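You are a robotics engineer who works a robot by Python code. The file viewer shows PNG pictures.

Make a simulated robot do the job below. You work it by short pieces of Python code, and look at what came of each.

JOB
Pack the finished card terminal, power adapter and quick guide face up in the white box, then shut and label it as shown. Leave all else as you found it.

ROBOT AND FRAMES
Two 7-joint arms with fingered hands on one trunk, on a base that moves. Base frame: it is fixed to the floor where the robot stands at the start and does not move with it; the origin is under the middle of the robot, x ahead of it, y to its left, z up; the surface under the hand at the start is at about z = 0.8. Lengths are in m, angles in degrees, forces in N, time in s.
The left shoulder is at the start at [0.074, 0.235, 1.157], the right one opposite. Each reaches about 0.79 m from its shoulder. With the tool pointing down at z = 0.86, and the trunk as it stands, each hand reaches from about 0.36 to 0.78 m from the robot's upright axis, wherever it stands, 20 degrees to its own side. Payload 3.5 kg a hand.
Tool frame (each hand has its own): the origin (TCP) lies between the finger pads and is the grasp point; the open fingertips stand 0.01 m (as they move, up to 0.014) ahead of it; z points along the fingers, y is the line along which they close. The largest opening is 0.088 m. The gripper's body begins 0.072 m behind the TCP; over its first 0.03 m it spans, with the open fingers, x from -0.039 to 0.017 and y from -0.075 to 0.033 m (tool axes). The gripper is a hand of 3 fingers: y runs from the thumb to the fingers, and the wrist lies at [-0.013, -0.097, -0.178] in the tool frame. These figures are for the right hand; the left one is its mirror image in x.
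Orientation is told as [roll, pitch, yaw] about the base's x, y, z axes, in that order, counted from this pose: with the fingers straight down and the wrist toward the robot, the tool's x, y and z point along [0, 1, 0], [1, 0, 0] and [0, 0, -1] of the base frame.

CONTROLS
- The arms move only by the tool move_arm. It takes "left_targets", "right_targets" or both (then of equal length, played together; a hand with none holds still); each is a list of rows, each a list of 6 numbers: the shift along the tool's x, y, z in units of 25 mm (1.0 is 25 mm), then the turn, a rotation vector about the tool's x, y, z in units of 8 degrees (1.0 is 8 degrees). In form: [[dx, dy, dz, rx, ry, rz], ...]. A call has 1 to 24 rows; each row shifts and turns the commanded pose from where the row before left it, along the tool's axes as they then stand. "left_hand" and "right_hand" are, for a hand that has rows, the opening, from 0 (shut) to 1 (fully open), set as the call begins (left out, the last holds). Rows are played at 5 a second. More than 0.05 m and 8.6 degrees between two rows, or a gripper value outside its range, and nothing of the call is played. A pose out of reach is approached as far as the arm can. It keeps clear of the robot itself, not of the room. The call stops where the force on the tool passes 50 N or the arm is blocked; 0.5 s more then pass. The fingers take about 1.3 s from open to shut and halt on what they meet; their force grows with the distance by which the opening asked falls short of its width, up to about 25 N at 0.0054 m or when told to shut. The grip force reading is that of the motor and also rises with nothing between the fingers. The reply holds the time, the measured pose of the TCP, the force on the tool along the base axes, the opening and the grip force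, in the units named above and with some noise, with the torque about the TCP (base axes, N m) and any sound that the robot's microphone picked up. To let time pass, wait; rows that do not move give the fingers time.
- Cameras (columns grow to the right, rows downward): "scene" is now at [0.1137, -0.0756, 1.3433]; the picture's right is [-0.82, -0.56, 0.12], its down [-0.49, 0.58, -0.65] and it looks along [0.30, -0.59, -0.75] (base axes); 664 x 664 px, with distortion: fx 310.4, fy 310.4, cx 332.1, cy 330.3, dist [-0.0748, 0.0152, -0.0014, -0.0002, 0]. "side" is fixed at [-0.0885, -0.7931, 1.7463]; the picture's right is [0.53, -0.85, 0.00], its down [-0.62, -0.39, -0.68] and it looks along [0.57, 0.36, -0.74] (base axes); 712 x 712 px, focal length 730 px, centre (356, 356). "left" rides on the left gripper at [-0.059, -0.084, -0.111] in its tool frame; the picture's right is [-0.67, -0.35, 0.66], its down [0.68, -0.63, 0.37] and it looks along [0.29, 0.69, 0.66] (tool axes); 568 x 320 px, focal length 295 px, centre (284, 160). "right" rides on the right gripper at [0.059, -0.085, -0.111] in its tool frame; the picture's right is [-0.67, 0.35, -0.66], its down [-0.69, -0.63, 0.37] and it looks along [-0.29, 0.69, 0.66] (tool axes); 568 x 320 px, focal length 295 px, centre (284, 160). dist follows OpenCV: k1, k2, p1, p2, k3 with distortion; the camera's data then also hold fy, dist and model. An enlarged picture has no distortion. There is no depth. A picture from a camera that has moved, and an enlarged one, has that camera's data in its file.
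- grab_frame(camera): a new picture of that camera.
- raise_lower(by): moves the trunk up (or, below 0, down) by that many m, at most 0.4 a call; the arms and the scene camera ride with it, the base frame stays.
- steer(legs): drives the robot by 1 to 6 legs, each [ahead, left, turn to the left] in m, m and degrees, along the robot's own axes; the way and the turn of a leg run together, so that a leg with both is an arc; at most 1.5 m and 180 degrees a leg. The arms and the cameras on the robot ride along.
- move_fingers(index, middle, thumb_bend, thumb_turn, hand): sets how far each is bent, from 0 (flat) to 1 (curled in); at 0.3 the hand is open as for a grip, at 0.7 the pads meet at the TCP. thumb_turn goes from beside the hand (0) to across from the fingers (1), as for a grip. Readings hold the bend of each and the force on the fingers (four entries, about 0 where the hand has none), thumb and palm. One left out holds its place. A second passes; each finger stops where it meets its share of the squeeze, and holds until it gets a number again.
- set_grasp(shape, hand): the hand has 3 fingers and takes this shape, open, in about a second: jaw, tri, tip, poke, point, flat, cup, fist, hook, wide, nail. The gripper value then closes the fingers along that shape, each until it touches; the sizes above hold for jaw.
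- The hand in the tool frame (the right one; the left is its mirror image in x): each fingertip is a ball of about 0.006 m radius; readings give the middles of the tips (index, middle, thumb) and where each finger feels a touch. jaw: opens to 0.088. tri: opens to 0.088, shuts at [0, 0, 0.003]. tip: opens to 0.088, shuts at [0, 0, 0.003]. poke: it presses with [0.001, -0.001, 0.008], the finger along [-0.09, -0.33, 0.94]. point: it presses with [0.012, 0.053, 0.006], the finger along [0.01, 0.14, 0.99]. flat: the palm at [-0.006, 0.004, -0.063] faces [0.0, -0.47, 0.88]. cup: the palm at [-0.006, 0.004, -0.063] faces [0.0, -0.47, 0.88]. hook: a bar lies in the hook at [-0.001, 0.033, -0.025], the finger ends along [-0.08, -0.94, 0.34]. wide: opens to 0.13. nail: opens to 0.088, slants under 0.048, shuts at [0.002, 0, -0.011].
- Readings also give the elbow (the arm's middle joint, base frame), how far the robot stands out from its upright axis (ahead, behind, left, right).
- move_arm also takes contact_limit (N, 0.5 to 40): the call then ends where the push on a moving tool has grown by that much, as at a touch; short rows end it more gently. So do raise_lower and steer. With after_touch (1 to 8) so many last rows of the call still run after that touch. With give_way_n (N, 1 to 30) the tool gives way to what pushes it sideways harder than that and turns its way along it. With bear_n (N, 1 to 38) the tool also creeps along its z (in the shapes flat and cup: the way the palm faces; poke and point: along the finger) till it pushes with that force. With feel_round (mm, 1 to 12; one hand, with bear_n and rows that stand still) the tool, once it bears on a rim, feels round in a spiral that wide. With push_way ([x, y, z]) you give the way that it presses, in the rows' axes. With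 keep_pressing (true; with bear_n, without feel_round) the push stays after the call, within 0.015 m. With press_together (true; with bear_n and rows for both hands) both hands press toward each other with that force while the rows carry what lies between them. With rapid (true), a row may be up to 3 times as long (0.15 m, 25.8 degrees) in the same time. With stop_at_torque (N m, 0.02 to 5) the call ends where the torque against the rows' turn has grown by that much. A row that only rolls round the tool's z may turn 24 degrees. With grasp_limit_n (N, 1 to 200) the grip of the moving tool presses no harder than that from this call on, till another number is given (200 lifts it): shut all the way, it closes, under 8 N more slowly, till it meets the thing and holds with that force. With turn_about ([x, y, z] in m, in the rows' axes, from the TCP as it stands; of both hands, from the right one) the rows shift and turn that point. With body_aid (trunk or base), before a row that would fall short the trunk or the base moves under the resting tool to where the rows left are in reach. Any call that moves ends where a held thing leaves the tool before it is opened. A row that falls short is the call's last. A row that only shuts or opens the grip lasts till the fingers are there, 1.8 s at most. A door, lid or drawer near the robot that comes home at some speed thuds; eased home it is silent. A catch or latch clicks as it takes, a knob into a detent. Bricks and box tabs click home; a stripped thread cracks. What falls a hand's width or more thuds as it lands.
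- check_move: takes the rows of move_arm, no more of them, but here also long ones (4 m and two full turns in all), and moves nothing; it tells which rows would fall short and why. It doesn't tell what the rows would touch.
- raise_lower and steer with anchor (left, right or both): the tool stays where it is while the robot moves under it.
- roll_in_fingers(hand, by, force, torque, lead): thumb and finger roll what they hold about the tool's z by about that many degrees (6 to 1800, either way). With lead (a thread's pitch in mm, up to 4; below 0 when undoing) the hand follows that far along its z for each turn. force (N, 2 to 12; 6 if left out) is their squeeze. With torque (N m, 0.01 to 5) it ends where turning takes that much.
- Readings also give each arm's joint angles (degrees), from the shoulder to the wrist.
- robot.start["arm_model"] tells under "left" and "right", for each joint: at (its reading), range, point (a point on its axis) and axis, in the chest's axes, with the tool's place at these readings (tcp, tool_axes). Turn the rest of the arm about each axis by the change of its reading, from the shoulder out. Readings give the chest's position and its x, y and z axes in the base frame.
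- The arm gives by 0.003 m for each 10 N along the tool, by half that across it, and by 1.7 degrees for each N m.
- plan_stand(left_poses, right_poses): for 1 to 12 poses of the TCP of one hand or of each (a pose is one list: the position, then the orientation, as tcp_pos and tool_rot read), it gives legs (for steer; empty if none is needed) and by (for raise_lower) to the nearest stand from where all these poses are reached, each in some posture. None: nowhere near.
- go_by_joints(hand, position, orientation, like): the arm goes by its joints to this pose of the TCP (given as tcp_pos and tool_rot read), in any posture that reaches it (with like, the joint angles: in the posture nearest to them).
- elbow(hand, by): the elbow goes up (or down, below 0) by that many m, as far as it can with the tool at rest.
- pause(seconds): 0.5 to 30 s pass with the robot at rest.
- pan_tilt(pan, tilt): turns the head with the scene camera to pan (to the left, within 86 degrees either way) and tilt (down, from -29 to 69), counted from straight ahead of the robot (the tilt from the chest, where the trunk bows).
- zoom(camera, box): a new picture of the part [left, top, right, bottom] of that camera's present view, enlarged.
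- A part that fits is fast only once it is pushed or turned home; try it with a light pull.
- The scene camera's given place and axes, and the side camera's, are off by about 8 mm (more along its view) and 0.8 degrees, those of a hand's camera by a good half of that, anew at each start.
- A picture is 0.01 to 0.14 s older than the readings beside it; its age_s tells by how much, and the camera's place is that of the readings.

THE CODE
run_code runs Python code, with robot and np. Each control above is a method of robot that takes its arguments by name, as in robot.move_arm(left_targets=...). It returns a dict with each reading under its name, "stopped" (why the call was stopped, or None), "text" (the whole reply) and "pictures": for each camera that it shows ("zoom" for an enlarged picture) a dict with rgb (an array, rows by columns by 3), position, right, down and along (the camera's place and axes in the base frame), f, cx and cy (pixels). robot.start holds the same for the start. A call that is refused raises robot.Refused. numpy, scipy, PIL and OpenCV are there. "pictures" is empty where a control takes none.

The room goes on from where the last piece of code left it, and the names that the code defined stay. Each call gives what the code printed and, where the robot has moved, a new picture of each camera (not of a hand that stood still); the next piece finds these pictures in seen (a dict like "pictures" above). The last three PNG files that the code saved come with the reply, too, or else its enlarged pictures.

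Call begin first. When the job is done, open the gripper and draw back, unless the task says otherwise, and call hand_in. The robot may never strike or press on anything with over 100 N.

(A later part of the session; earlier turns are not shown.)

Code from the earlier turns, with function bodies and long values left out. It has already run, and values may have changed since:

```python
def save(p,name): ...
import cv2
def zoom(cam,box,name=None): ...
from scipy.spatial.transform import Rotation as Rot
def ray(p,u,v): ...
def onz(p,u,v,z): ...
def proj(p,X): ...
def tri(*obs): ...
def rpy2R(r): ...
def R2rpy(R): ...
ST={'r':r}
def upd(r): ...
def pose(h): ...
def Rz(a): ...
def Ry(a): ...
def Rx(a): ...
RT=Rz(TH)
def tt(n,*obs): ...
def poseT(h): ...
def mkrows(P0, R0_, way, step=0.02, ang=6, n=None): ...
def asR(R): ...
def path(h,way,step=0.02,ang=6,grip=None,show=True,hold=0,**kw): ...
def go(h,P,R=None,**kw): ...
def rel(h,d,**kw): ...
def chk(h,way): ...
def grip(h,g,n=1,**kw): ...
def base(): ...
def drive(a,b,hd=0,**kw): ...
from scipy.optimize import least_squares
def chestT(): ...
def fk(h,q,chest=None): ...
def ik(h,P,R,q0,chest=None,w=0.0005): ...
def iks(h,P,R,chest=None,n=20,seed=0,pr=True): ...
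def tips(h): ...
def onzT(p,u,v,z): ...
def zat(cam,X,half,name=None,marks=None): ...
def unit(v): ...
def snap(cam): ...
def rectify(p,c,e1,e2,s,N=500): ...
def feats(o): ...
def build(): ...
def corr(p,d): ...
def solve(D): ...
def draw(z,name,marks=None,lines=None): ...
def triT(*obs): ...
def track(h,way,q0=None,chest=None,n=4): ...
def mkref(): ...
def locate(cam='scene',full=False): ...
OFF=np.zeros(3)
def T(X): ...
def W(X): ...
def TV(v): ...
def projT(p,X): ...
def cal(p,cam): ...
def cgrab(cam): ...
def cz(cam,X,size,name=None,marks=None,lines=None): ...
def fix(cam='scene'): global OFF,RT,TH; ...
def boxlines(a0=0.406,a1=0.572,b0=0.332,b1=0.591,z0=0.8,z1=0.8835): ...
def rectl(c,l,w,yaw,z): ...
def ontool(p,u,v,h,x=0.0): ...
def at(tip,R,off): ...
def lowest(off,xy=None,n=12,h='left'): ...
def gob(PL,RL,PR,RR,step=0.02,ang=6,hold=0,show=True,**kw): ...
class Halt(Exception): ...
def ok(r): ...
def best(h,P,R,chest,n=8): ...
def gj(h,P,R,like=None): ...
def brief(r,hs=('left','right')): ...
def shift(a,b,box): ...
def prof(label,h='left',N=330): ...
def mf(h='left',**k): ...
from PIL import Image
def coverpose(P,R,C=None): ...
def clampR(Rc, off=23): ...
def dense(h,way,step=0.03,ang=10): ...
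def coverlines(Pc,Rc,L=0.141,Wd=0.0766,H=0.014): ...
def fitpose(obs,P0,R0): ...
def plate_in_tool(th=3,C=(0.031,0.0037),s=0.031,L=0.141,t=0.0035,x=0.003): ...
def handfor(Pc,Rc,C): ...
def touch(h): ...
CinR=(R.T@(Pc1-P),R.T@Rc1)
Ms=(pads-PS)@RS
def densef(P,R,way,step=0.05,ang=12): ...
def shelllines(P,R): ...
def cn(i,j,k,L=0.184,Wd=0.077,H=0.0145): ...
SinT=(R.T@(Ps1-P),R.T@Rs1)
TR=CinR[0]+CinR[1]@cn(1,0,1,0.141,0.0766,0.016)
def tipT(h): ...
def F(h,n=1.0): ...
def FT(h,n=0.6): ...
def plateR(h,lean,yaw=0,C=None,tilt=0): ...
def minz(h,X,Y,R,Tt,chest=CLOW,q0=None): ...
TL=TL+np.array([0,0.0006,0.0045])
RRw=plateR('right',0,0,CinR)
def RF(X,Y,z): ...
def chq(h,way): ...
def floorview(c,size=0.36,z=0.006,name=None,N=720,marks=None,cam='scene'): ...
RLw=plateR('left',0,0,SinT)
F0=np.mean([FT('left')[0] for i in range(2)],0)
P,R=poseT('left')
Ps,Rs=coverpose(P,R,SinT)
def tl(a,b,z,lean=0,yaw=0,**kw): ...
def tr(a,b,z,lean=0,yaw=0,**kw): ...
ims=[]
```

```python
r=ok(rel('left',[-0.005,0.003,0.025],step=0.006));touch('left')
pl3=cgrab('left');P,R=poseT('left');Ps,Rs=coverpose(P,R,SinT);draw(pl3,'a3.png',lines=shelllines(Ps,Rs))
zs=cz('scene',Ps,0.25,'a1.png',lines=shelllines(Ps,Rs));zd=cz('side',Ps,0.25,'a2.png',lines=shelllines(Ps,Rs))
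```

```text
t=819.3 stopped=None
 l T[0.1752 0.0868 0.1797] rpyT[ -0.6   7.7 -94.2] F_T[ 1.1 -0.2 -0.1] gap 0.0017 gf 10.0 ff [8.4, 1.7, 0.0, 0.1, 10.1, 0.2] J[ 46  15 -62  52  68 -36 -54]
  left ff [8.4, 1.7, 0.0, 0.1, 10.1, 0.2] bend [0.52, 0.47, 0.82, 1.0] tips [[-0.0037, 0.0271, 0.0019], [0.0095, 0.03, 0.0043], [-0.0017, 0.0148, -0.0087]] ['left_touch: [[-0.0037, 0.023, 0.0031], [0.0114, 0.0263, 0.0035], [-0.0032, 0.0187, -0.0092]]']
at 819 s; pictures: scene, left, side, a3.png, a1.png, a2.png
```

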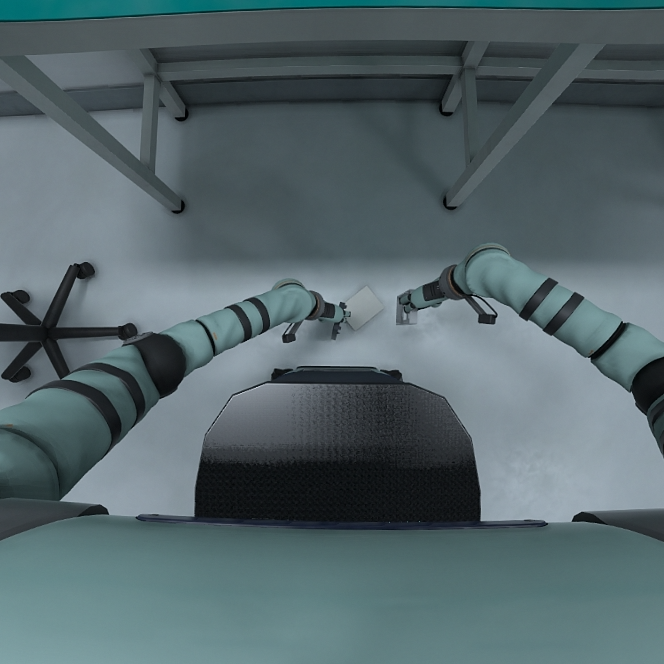

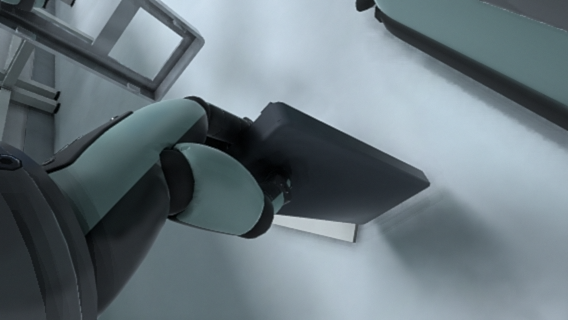

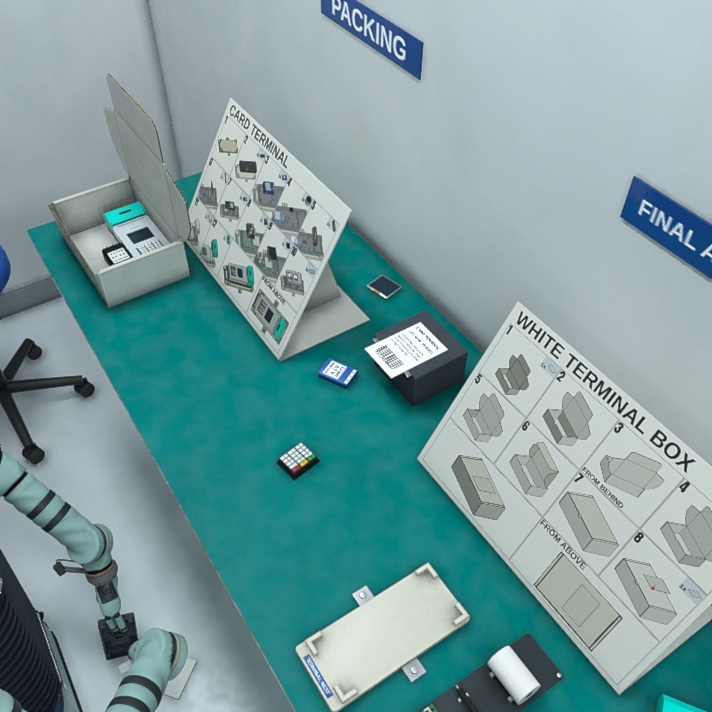

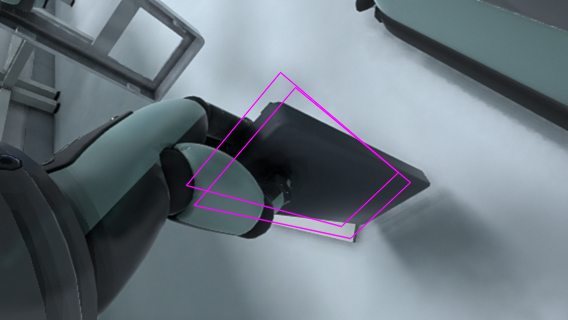

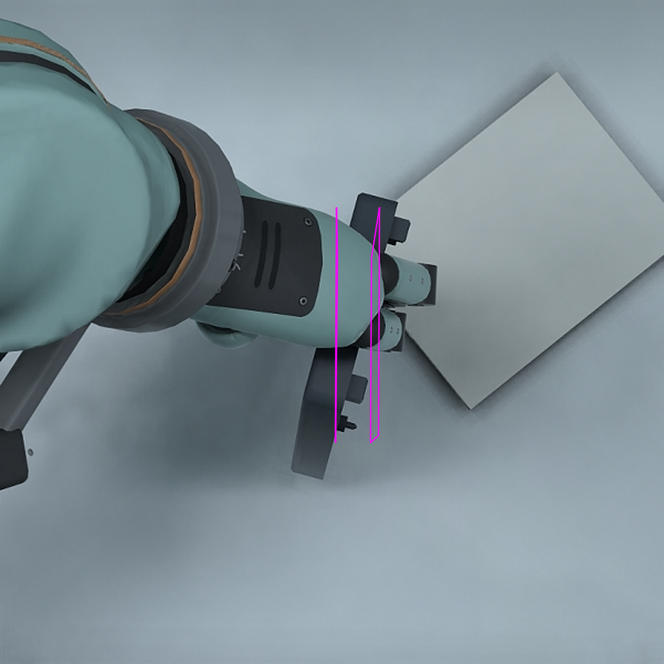

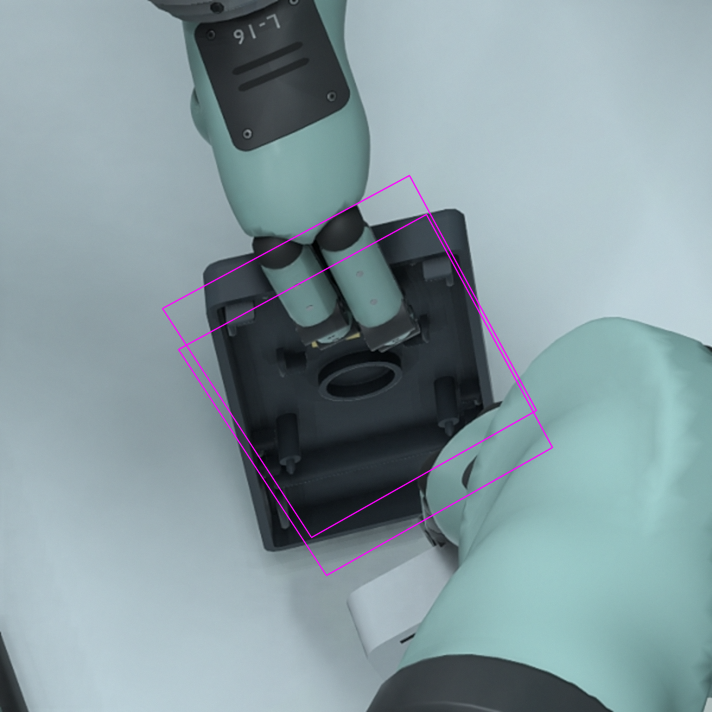

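```python
def fitpose2(obs,P0,R0,sig={}):
    cams=[];[cams.append(o[0]) for o in obs if not any(o[0] is c for c in cams)]
    def f(x):
        R=R0@Rot.from_rotvec(x[3:6]).as_matrix();o=[]
        for p,m,u in obs:
            i=[k for k,c in enumerate(cams) if c is p][0];X=P0+x[:3]+R@m
            o+=list((np.array(projT(p,X))-u)/p['f']*np.linalg.norm(W(X)-p['position'])*1000+x[6+2*i:8+2*i])
        return np.r_[o,np.concatenate([x[6+2*i:8+2*i]/sig.get(i,2.0) for i in range(len(cams))])]
    s=least_squares(f,np.zeros(6+2*len(cams)),loss='soft_l1',f_scale=1.5);print('res mm',np.round(s.fun[:2*len(obs)],1),'cam off',s.x[6:].round(1));return P0+s.x[:3],R0@Rot.from_rotvec(s.x[3:6]).as_matrix()
obs=[(pl3,cn(*m),u) for m,u in [((-1,1,0),(274,100)),((1,1,0),(432,183)),((1,-1,0),(366,225))]]
obs+=[(zs,cn(*m),np.array(u)+[9,0]) for m,u in [((-1,-1,0),(358,192)),((-1,-1,1),(398,200)),((1,1,0),(291,470)),((1,1,1),(323,479))]]
obs+=[(zd,cn(*m),u) for m,u in [((-1,1,0),(202,262)),((-1,-1,0),(460,206)),((-1,1,1),(207,305)),((-1,-1,1),(468,250)),((1,1,1),(266,552))]]
SinT_old=SinT
Ps1,Rs1=fitpose2(obs,Ps,Rs,{0:0.7,1:2,2:5});P,R=poseT('left');SinT=(R.T@(Ps1-P),R.T@Rs1);print(SinT)
TL=SinT[0]+SinT[1]@cn(1,0,1);print(TL,np.degrees(Rot.from_matrix(SinT_old[1].T@SinT[1]).as_rotvec()))
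print([( (np.array(t)-SinT[0])@SinT[1]).round(4) for t in ST['r']['left_fingertips']])
RLw=plateR('left',0,0,SinT);print(R2rpy(RLw))
draw(pl3,'a3.png',lines=shelllines(Ps1,Rs1));draw(zs,'a1.png',lines=shelllines(Ps1,Rs1));draw(zd,'a2.png',lines=shelllines(Ps1,Rs1))
for X,Y in [(0.30,0.0),(0.33,0.0),(0.36,0.0),(0.38,0.0)]: print(X,minz('left',X,Y,RLw,TL))
```

```text
res mm [ 1.2  1.6  0.5 -0.8 -5.9 -0.1  0.9 -1.6  1.4 -0.7 -1.7  1.1 -0.9  1.1 -1.6  0.9  1.1 -1.7 -1.9  1.8  0.3 -1.4  1.1  0.2] cam off [ 0.  -0.2  0.4 -0.2  6.5  2. ]
(array([-0.0053,  0.0257,  0.0468]), array([[-0.1129, -0.9774,  0.1787],
       [ 0.0968, -0.1898, -0.977 ],
       [ 0.9889, -0.093 ,  0.1161]]))
[-0.0183  0.0488  0.1361] [14.0433 -1.8323  7.4045]
[array([-0.0444,  0.0023, -0.0063]), array([-0.0433, -0.0113, -0.0065]), array([-0.0563,  0.0037,  0.0048])]
[  6.5118   5.5562 -79.0046]
0.3 (np.float64(-0.0319), [41, -12, 44, 11, -137, 23, 13])
0.33 (np.float64(-0.0257), [43, -8, 8, 11, -113, 20, 28])
0.36 (np.float64(-0.0179), [46, -5, -26, 11, -86, 18, 39])
0.38 (np.float64(-0.0117), [48, -5, -13, 11, -105, 20, 44])
at 819 s; pictures: a3.png, a1.png, a2.png
```

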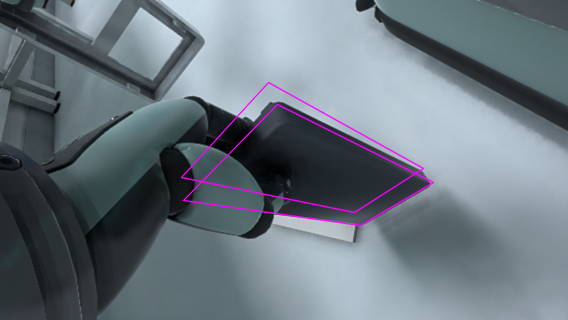

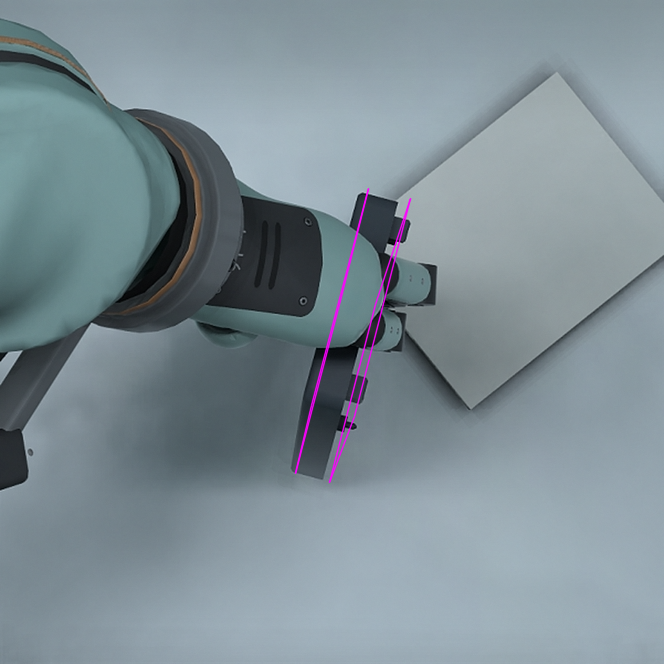

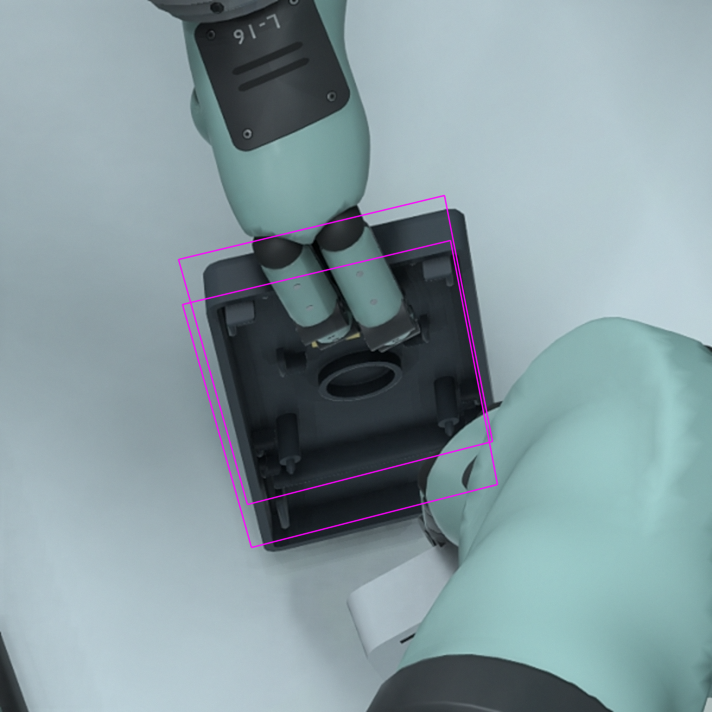

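```python
TL=TL+SinT[1][:,0]*0.0045
CMD={}
def cinit(h): CMD[h]=poseT(h)
def cgo(h,P,R=None,step=0.01,ang=4,hold=0,**kw):
    P0,R0=CMD[h];R=R0 if R is None else asR(R)
    rows=mkrows(P0,R0,[(P,R)],step,ang)+[[0.]*6]*hold
    for i in range(0,len(rows),24):
        r=upd(robot.move_arm(**{h+'_targets':rows[i:i+24]},**kw))
        if r['stopped']: cinit(h);return r
    CMD[h]=(np.array(P,float),R);return r
def cl(a,b,z,lean=0,yaw=0,**kw):
    R=plateR('left',lean,yaw,SinT);return ok(cgo('left',at([a,b,z],R,TL),R,**kw))
def cr(a,b,z,lean=0,yaw=0,**kw):
    R=plateR('right',lean,yaw,CinR);return ok(cgo('right',at([a,b,z],R,TR),R,**kw))
tl(0.15,0.14,0.04,step=0.01,show=False)
r=ok(drive(-0.12,0.02));print(base());touch('left');touch('right')
cinit('left');cl(0.228,0.10,0.02,0,12)
for i in range(3): print(tipT('left'));cl(0.228,0.10-0.002*i,0.02,0,12)
im,toT,toP=floorview([0.21,0.0],0.3,N=600,name='a1.png',marks=[tipT('left')])
```

```text
base (array([-0.1239,  0.0203]), np.float64(0.3075972383228667)) [0.487, 0.254, 0.422, 0.5]
t=823.1 stopped=None
 l T[0.2157 0.1341 0.1856] rpyT[  6.3   5.2 -78. ] F_T[-0.  -0.1 -1. ] gap 0.0017 gf 10.1 ff [8.3, 1.8, 0.1, 0.0, 10.0, 0.0] J[ 29  28 -53  71  46 -23 -41]
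 r T[ 0.2685 -0.1679  0.2982] rpyT[ 5.6 10.2 97.8] F_T[ 0.5  0.2 -0.5] gap 0.0023 gf 11.3 ff [8.0, 3.5, 0.0, 0.0, 11.4, 0.0] J[ 37  47 -48  92  82 -63 -45]
(array([-0.1239,  0.0203]), np.float64(0.3075972383228667))
  left ff [8.3, 1.8, 0.1, 0.0, 10.0, 0.0] bend [0.52, 0.47, 0.82, 1.0] tips [[-0.0055, 0.027, 0.0019], [0.0105, 0.0313, 0.0043], [-0.0017, 0.0148, -0.0087]] ['left_touch: [[-0.0046, 0.023, 0.0032], [0.0114, 0.026, 0.0041], [-0.0024, 0.0194, -0.009]]']
  right ff [8.0, 3.5, 0.0, 0.0, 11.4, 0.0] bend [0.51, 0.54, 0.81, 1.0] tips [[0.0061, 0.0272, 0.0033], [-0.0104, 0.0242, 0.0029], [0.0045, 0.013, -0.0077]] ['right_touch: [[0.0099, 0.03, -0.0327], [-0.0099, 0.0204, 0.0034], [0.0038, 0.017, -0.0086]]']
[0.2279 0.0986 0.0191]
[0.2281 0.099  0.0192]
[0.2284 0.0959 0.0195]
at 825 s; pictures: scene, right, left, side, a1.png
```

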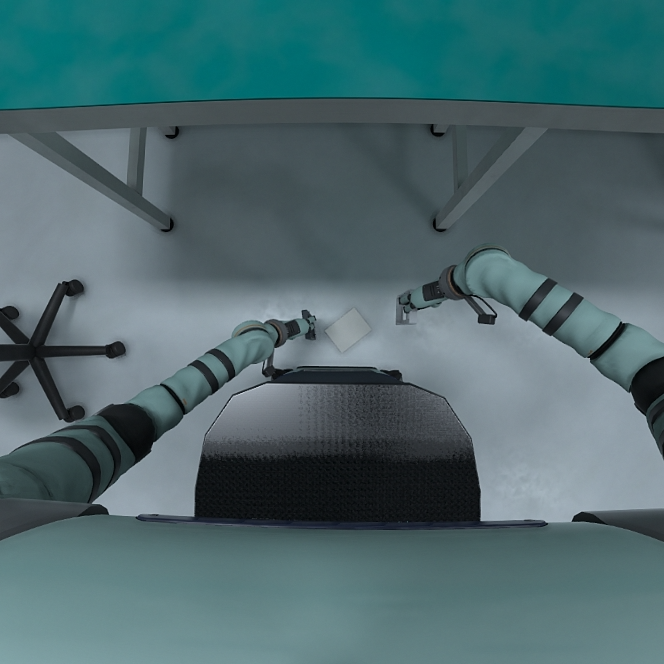

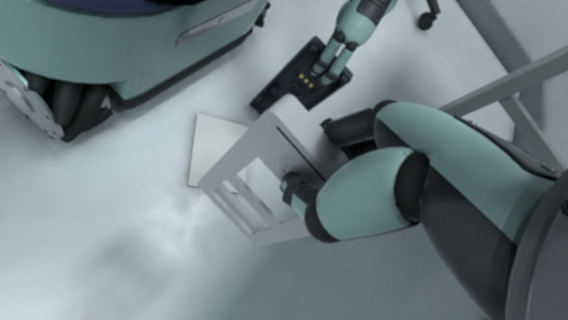

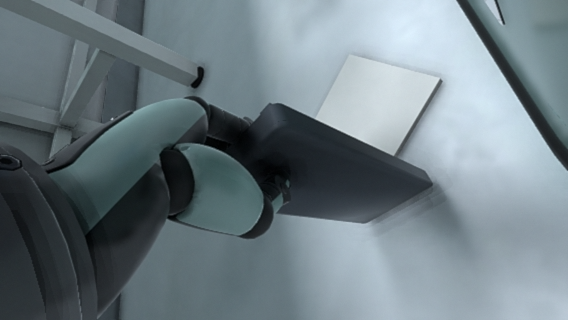

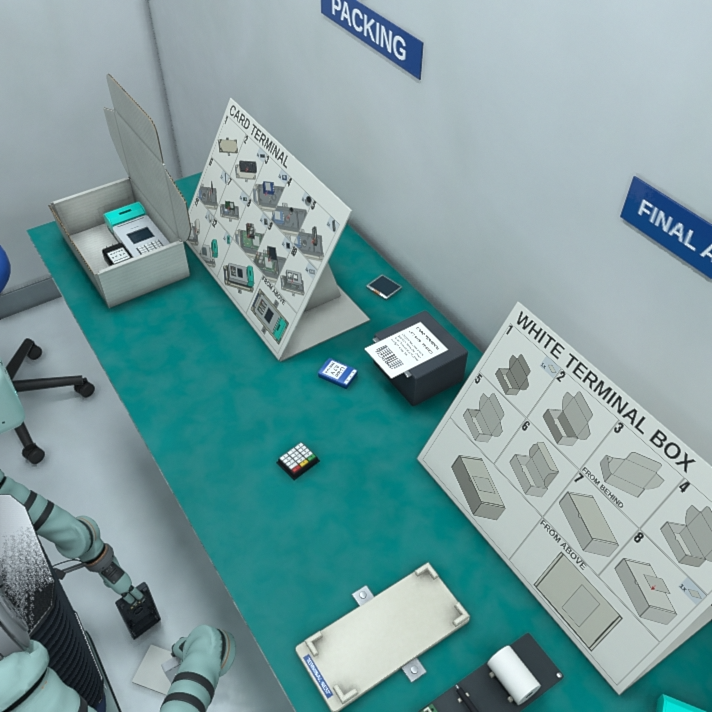

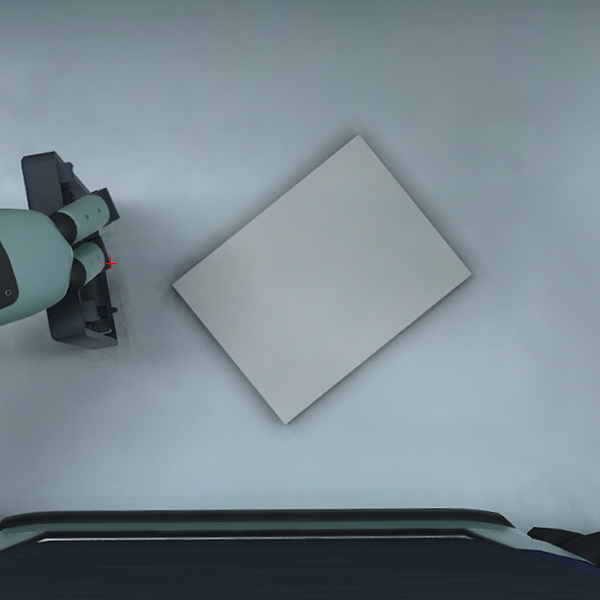

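```python
def findfloor(h,a,b,lean=0,yaw=0,z0=0.007,dz=0.0015,zmin=-0.012):
    c=cl if h=='left' else cr
    c(a,b,z0+0.002,lean,yaw,step=0.005);F0=np.mean([FT(h)[0] for i in range(2)],0)
    for zt in np.arange(z0,zmin,-dz):
        c(a,b,zt,lean,yaw);f,tq,ff=FT(h,0.5);print(round(zt,4),tipT(h),(f-F0).round(2),ff[4])
        if f[2]-F0[2]>1.4: return zt+(f[2]-F0[2])/3000
ZL=findfloor('left',0.228,0.085,0,12);print(ZL)
cl(0.228,0.085,ZL+0.0025,0,12);print(tipT('left'),FT('left'))
ims=[]
for a_,b_,y_ in [(0.234,0.055,12),(0.238,0.035,12),(0.241,0.018,9)]:
    r=cl(a_,b_,ZL+0.0025,0,y_,step=0.004);print(tipT('left'),TV(r['left_wrist_force']).round(1),r['left_finger forces'])
    ims.append(floorview([0.22,-0.01],0.3,N=400)[0])
    if TV(r['left_wrist_force'])[2]>2: break
Image.fromarray(np.hstack(ims)).save('a1.png')
```

```text
0.007 [0.2283 0.0839 0.0068] [-0.95  0.49  0.4 ] 10.0
0.0055 [0.2297 0.0834 0.005 ] [-0.56 -0.1   1.  ] 10.3
0.004 [0.2277 0.0833 0.004 ] [-2.11  0.61  3.8 ] 11.0
0.005266666666666665
[0.2271 0.0834 0.0066] (array([-0.1863, -0.3087, -0.3   ]), array([0.0186, 0.0309, 0.02  ]), [8.5, 1.9, 0.0, 0.0, 10.3, 0.0])
[0.2351 0.0532 0.0055] [-1.1  0.8  3.1] [10.0, 1.2, 0.0, 0.1, 12.2, 0.1]
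at 834 s; pictures: scene, left, side, a1.png
```

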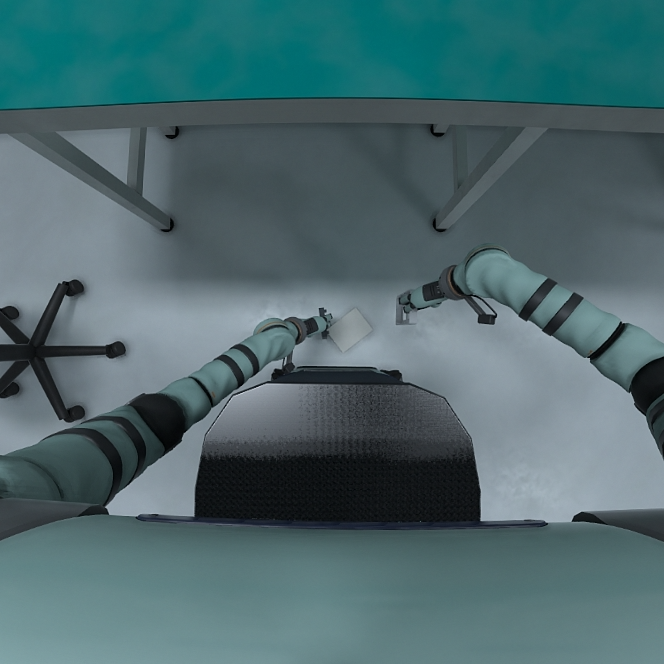

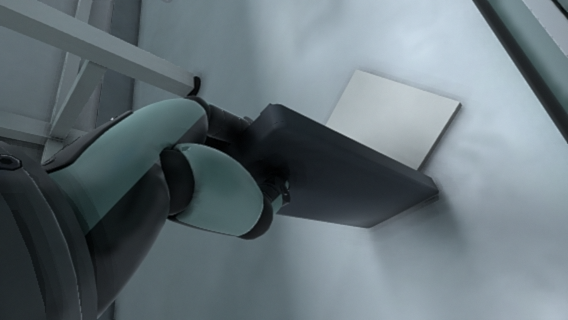

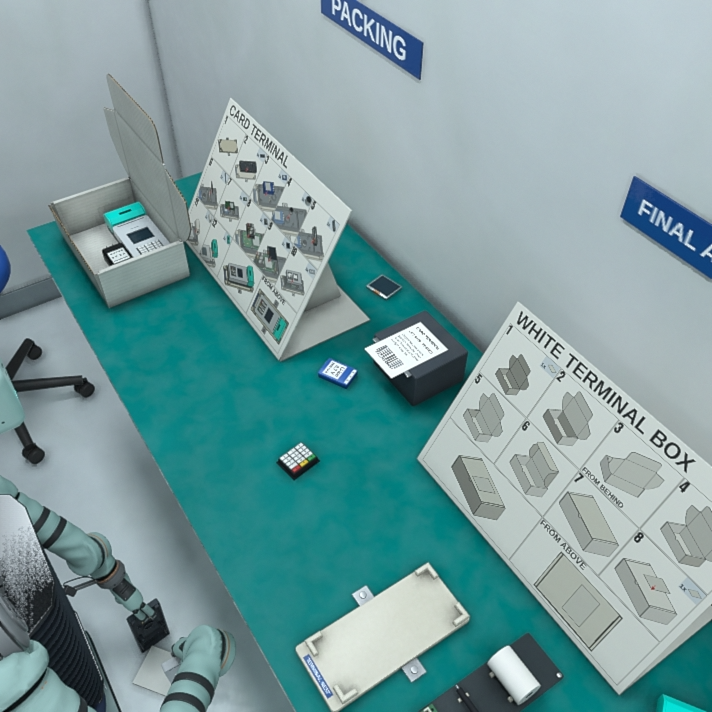

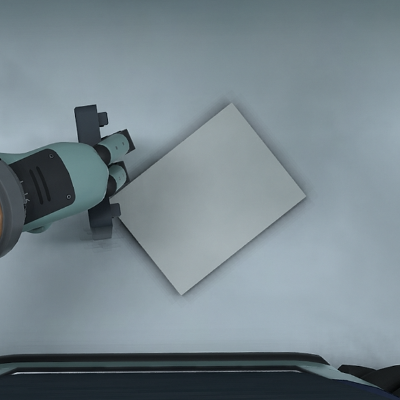

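```python
r=cl(0.228,0.075,0.02,0,12,step=0.005);r=cl(0.228,0.085,0.02,0,0,step=0.005);touch('left')
P,R=poseT('left');Ps,Rs=coverpose(P,R,SinT)
pl3=cz('left',Ps+[0,0,-0.02],0.16,'a3.png',lines=shelllines(Ps,Rs))
zs=cz('scene',Ps,0.2,'a1.png',lines=shelllines(Ps,Rs));zr=cz('right',Ps,0.2,'a2.png',lines=shelllines(Ps,Rs))
```

```text
left ff [7.7, 1.9, 0.0, 0.0, 9.4, 0.0] bend [0.52, 0.47, 0.81, 1.0] tips [[-0.0052, 0.0261, 0.002], [0.0105, 0.0313, 0.0043], [-0.0006, 0.015, -0.0087]] ['left_touch: [[-0.0036, 0.0235, 0.0033], [0.0108, 0.0267, 0.0038], [-0.0023, 0.019, -0.0108]]']
at 837 s; pictures: scene, left, side, a3.png, a1.png, a2.png
```

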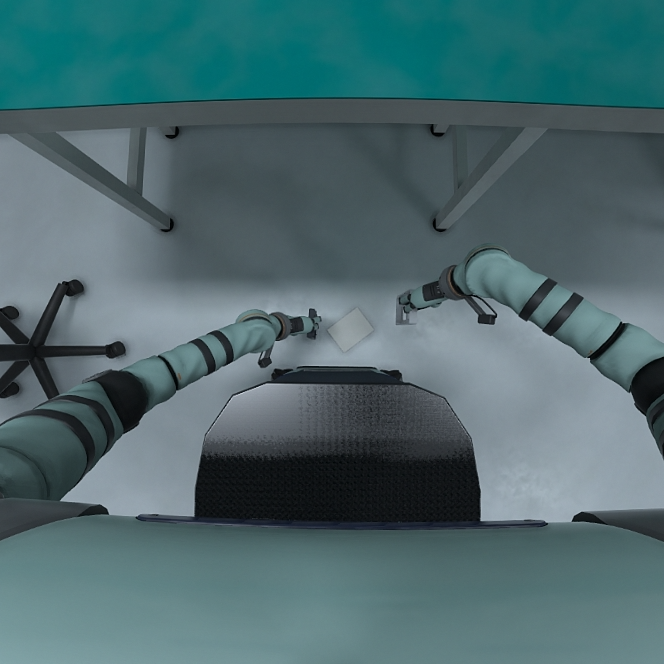

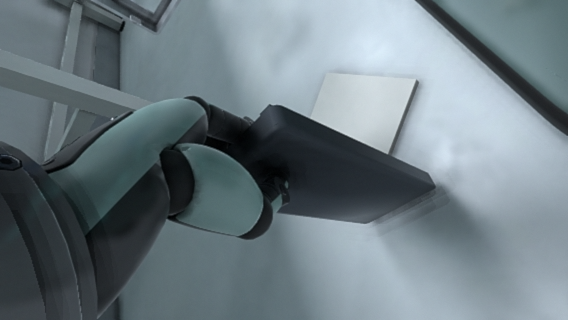

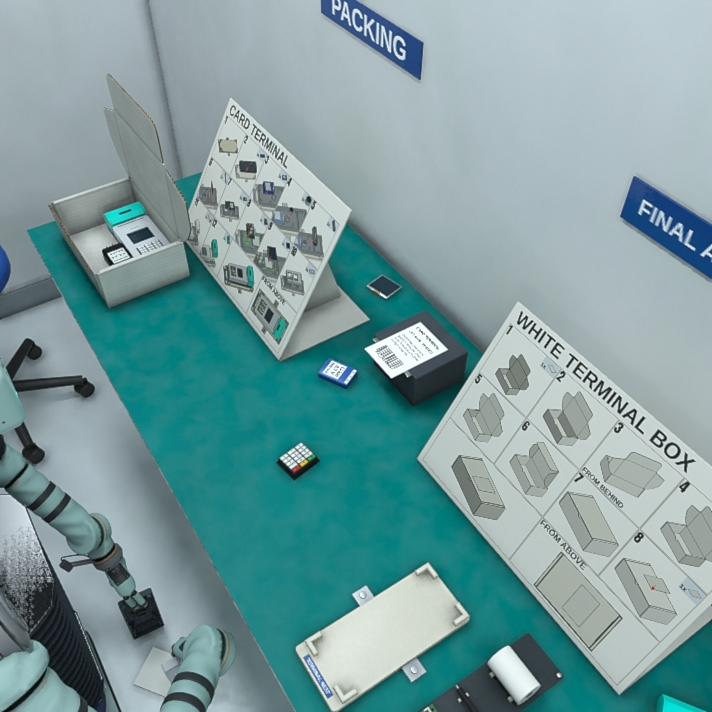

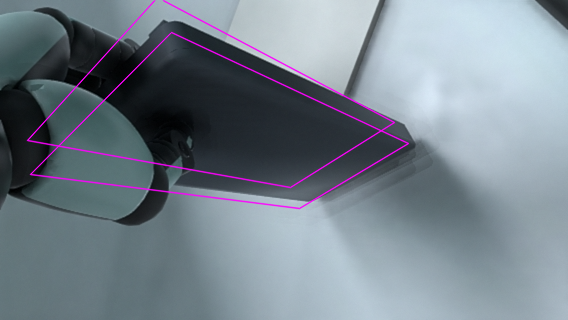

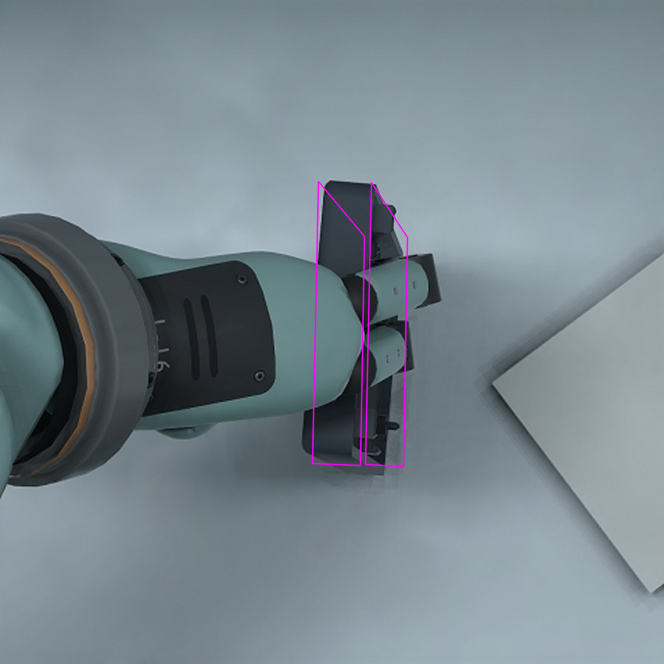

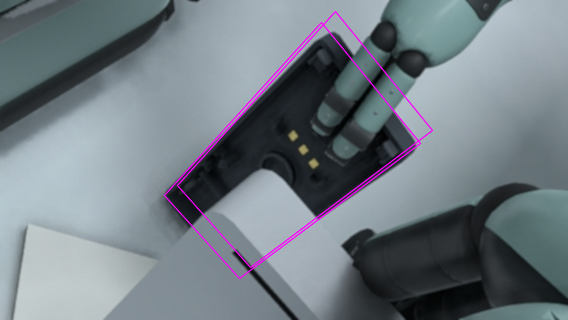

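```python
Rn=Rz(-3.5)@Ry(1.7)@Rx(0.8)@Rs;Pn=Ps-Rs[:,0]*0.092+[0.0015,-0.0024,-0.0082]+Rn[:,0]*0.092
SinT=(R.T@(Pn-P),R.T@Rn);TL=SinT[0]+SinT[1]@cn(1,0,1);print(TL)
draw(pl3,'a3.png',lines=shelllines(Pn,Rn));draw(zr,'a2.png',lines=shelllines(Pn,Rn),marks=[Pn+Rn@m for m in Ms])
ZL=findfloor('left',0.226,0.08,0,10,z0=0.006);print(ZL)
cl(0.226,0.08,ZL+0.003,0,10);print(tipT('left'),FT('left'))
P,R=poseT('left');Ps,Rs=coverpose(P,R,SinT);cz('left',tipT('left'),0.1,'a1.png');
```

```text
[-0.0237  0.0482  0.1439]
0.006 [0.226  0.0797 0.0044] [-1.33  0.59 -0.25] 9.2
0.0045 [0.2249 0.0804 0.0035] [ 0.4  -0.03 -0.35] 9.3
0.003 [0.2255 0.0801 0.0024] [-1.42  0.32 -0.35] 9.2
0.0015 [0.2262 0.0799 0.0014] [-0.74  0.98  1.95] 9.7
0.002150000000000001
[0.2261 0.0806 0.0043] (array([ 0.1863,  0.3087, -0.1   ]), array([ 0.0085, -0.0181,  0.    ]), [7.5, 1.9, 0.1, 0.0, 9.3, 0.1])
at 844 s; pictures: scene, left, side, a3.png, a2.png, a1.png
```

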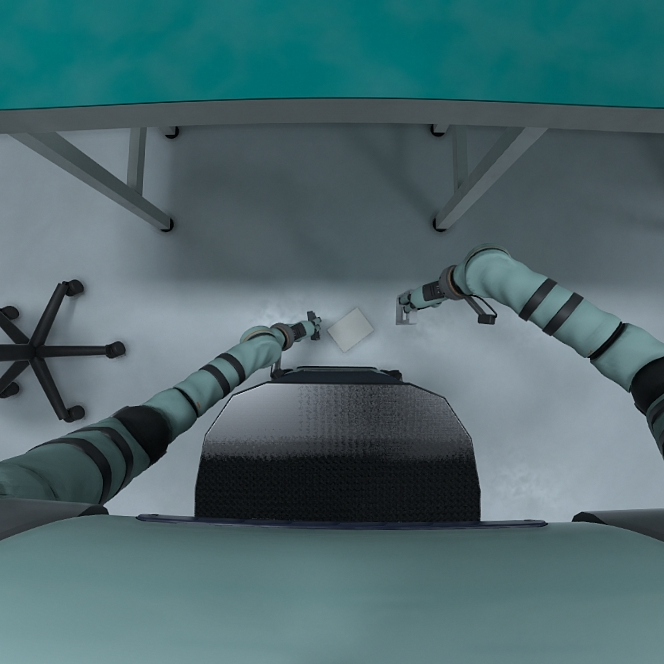

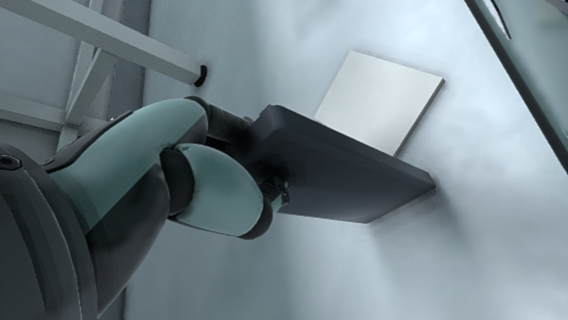

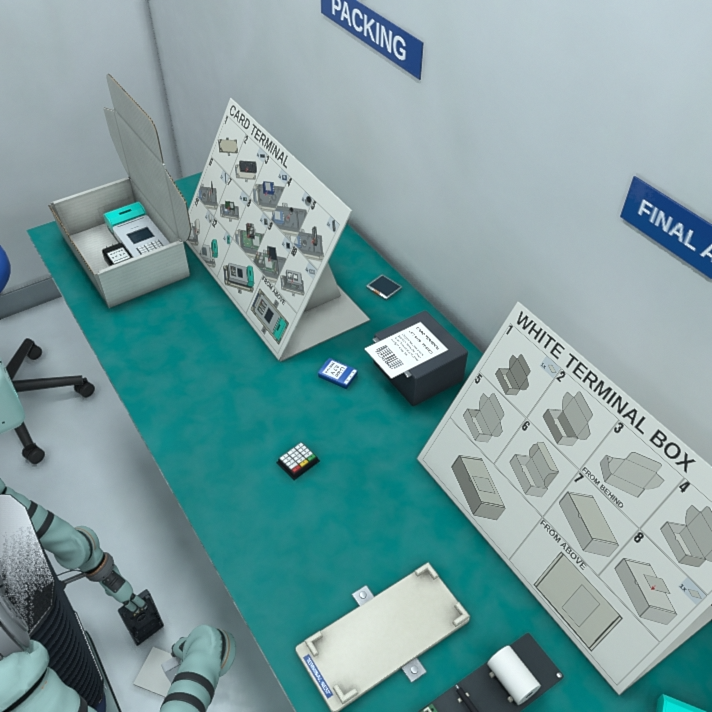

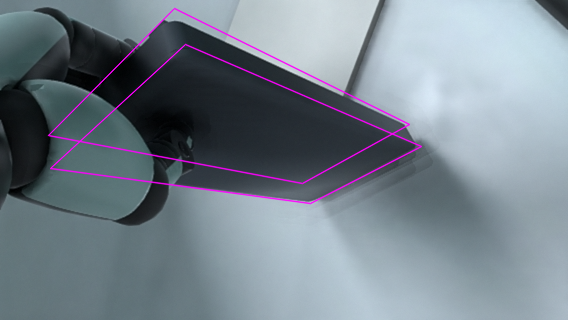

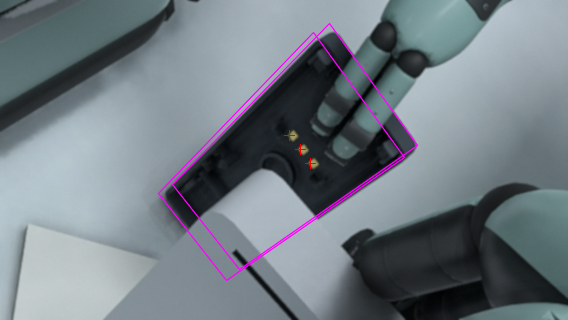

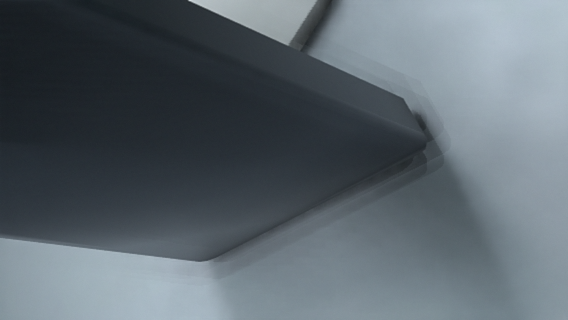

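```python
ims=[]
for a_,b_,y_ in [(0.231,0.055,10),(0.235,0.037,10),(0.239,0.02,8)]:
    r=cl(a_,b_,ZL+0.003,0,y_,step=0.003,hold=2);f=TV(r['left_wrist_force']);print(tipT('left'),f.round(1),r['left_finger forces'])
    ims.append(floorview([0.22,-0.01],0.3,N=400)[0])
    if f[2]>1.5: break
Image.fromarray(np.hstack(ims)).save('a1.png')
```

```text
[0.2322 0.0547 0.0035] [ 0.3 -0.9 -0.2] [7.5, 2.0, 0.0, 0.1, 9.3, 0.1]
[0.2356 0.0377 0.0036] [-0.8 -0.  -0.2] [7.9, 1.9, 0.0, 0.0, 9.8, 0.1]
[0.2406 0.0185 0.0038] [-0.5 -0.3 -0.8] [8.0, 1.9, 0.0, 0.0, 10.0, 0.0]
at 850 s; pictures: scene, left, side, a1.png
```

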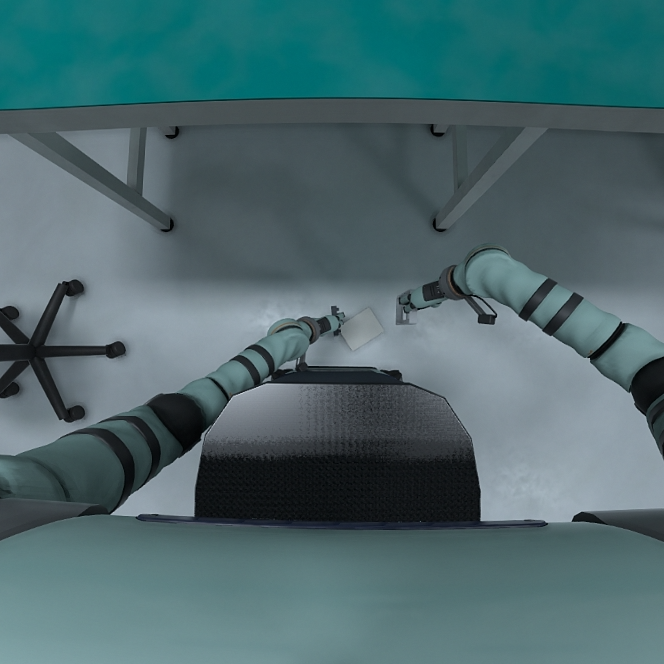

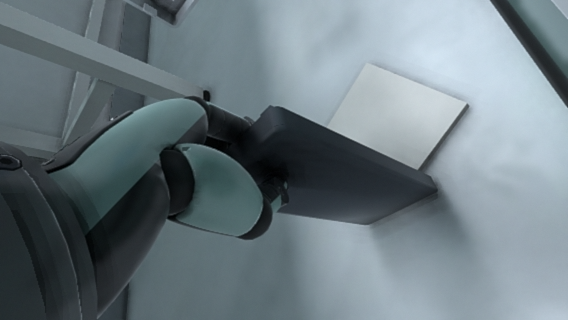

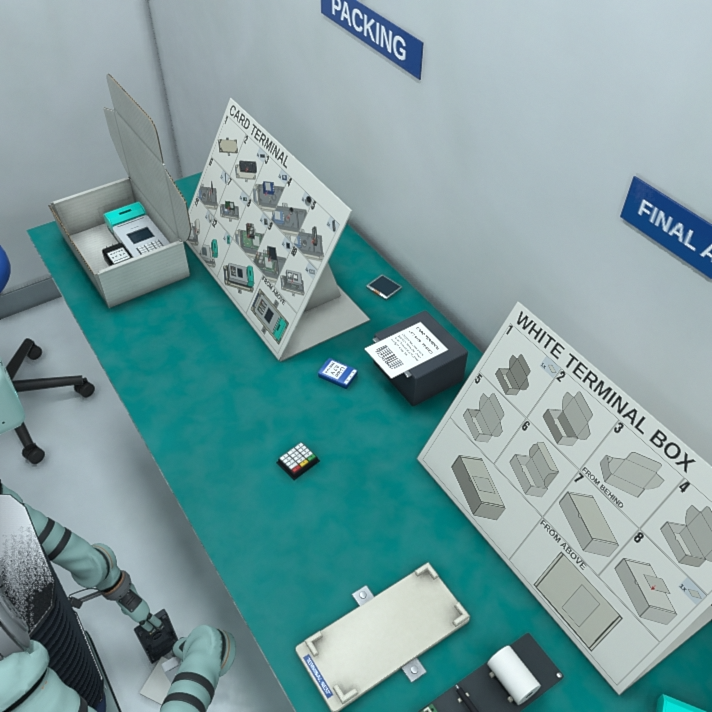

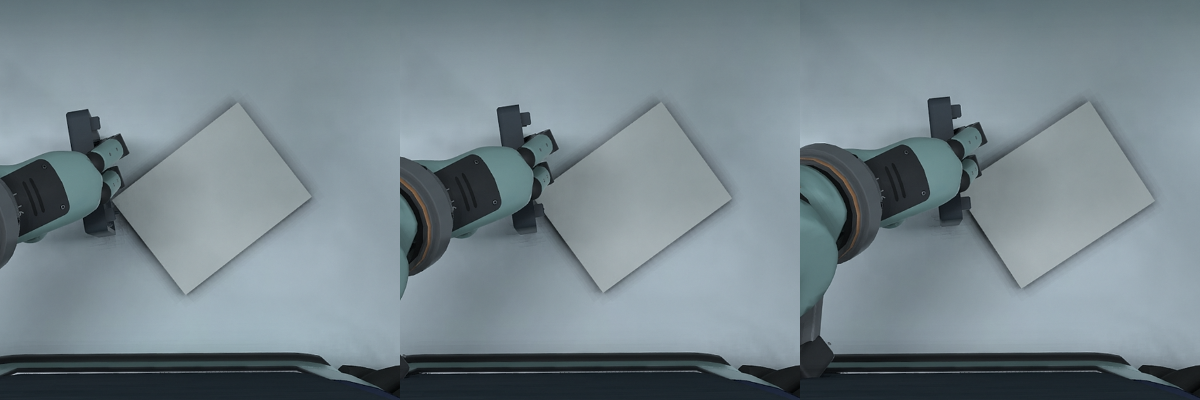

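```python
cl(0.232,0.04,0.02,0,0,step=0.006)
r=ok(drive(-0.098,0.005));print(base())
cinit('left');cinit('right')
print(chq('right',[(at(RF(0.305,-0.16,0.05),RRw,TR),RRw),(at(RF(0.305,-0.16,0.0),RRw,TR),RRw)]))
p=RF(0.305,-0.16,0.03);cr(p[0],p[1],0.03,step=0.012);print(tipT('right'),ST['r']['right_joint angles']);touch('right')
P,R=poseT('right');Pc,Rc=coverpose(P,R,CinR)
zs=cz('scene',Pc,0.2,'a1.png',lines=coverlines(Pc,Rc));zl=cz('left',Pc,0.2,'a2.png',lines=coverlines(Pc,Rc));zr=cz('right',Pc,0.16,'a3.png',lines=coverlines(Pc,Rc))
```

```text
base (array([-0.0927,  0.0028]), np.float64(0.3075972383228667)) [0.487, 0.259, 0.362, 0.5]
t=853.2 stopped=None
 l T[0.254  0.0587 0.1679] rpyT[  7.9   4.4 -75.5] F_T[ 0.1  0.9 -1.3] gap 0.0018 gf 9.5 ff [7.9, 1.8, 0.1, 0.1, 9.8, 0.1] J[ 31  16 -50  59  38 -20 -41]
 r T[ 0.294  -0.1839  0.2978] rpyT[ 5.6 10.2 97.7] F_T[-1.2 -0.2 -0.8] gap 0.0023 gf 11.4 ff [8.0, 3.4, 0.1, 0.0, 11.3, 0.1] J[ 37  47 -48  92  82 -63 -45]
(array([-0.0927,  0.0028]), np.float64(0.3075972383228667))
every row is in reach
[ 0.2134 -0.1564  0.029 ] [34.4, 25.3, -47.4, 48.7, 86.7, -43.3, -86.4]
  right ff [8.0, 3.4, 0.1, 0.0, 11.4, 0.0] bend [0.51, 0.54, 0.81, 1.0] tips [[0.0061, 0.0272, 0.0033], [-0.0104, 0.0242, 0.0029], [0.0045, 0.013, -0.0077]] ['right_touch: [[0.0102, 0.03, -0.0324], [-0.0097, 0.0212, 0.0027], [0.0042, 0.0168, -0.0091]]']
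at 857 s; pictures: scene, right, left, side, a1.png, a2.png, a3.png
```

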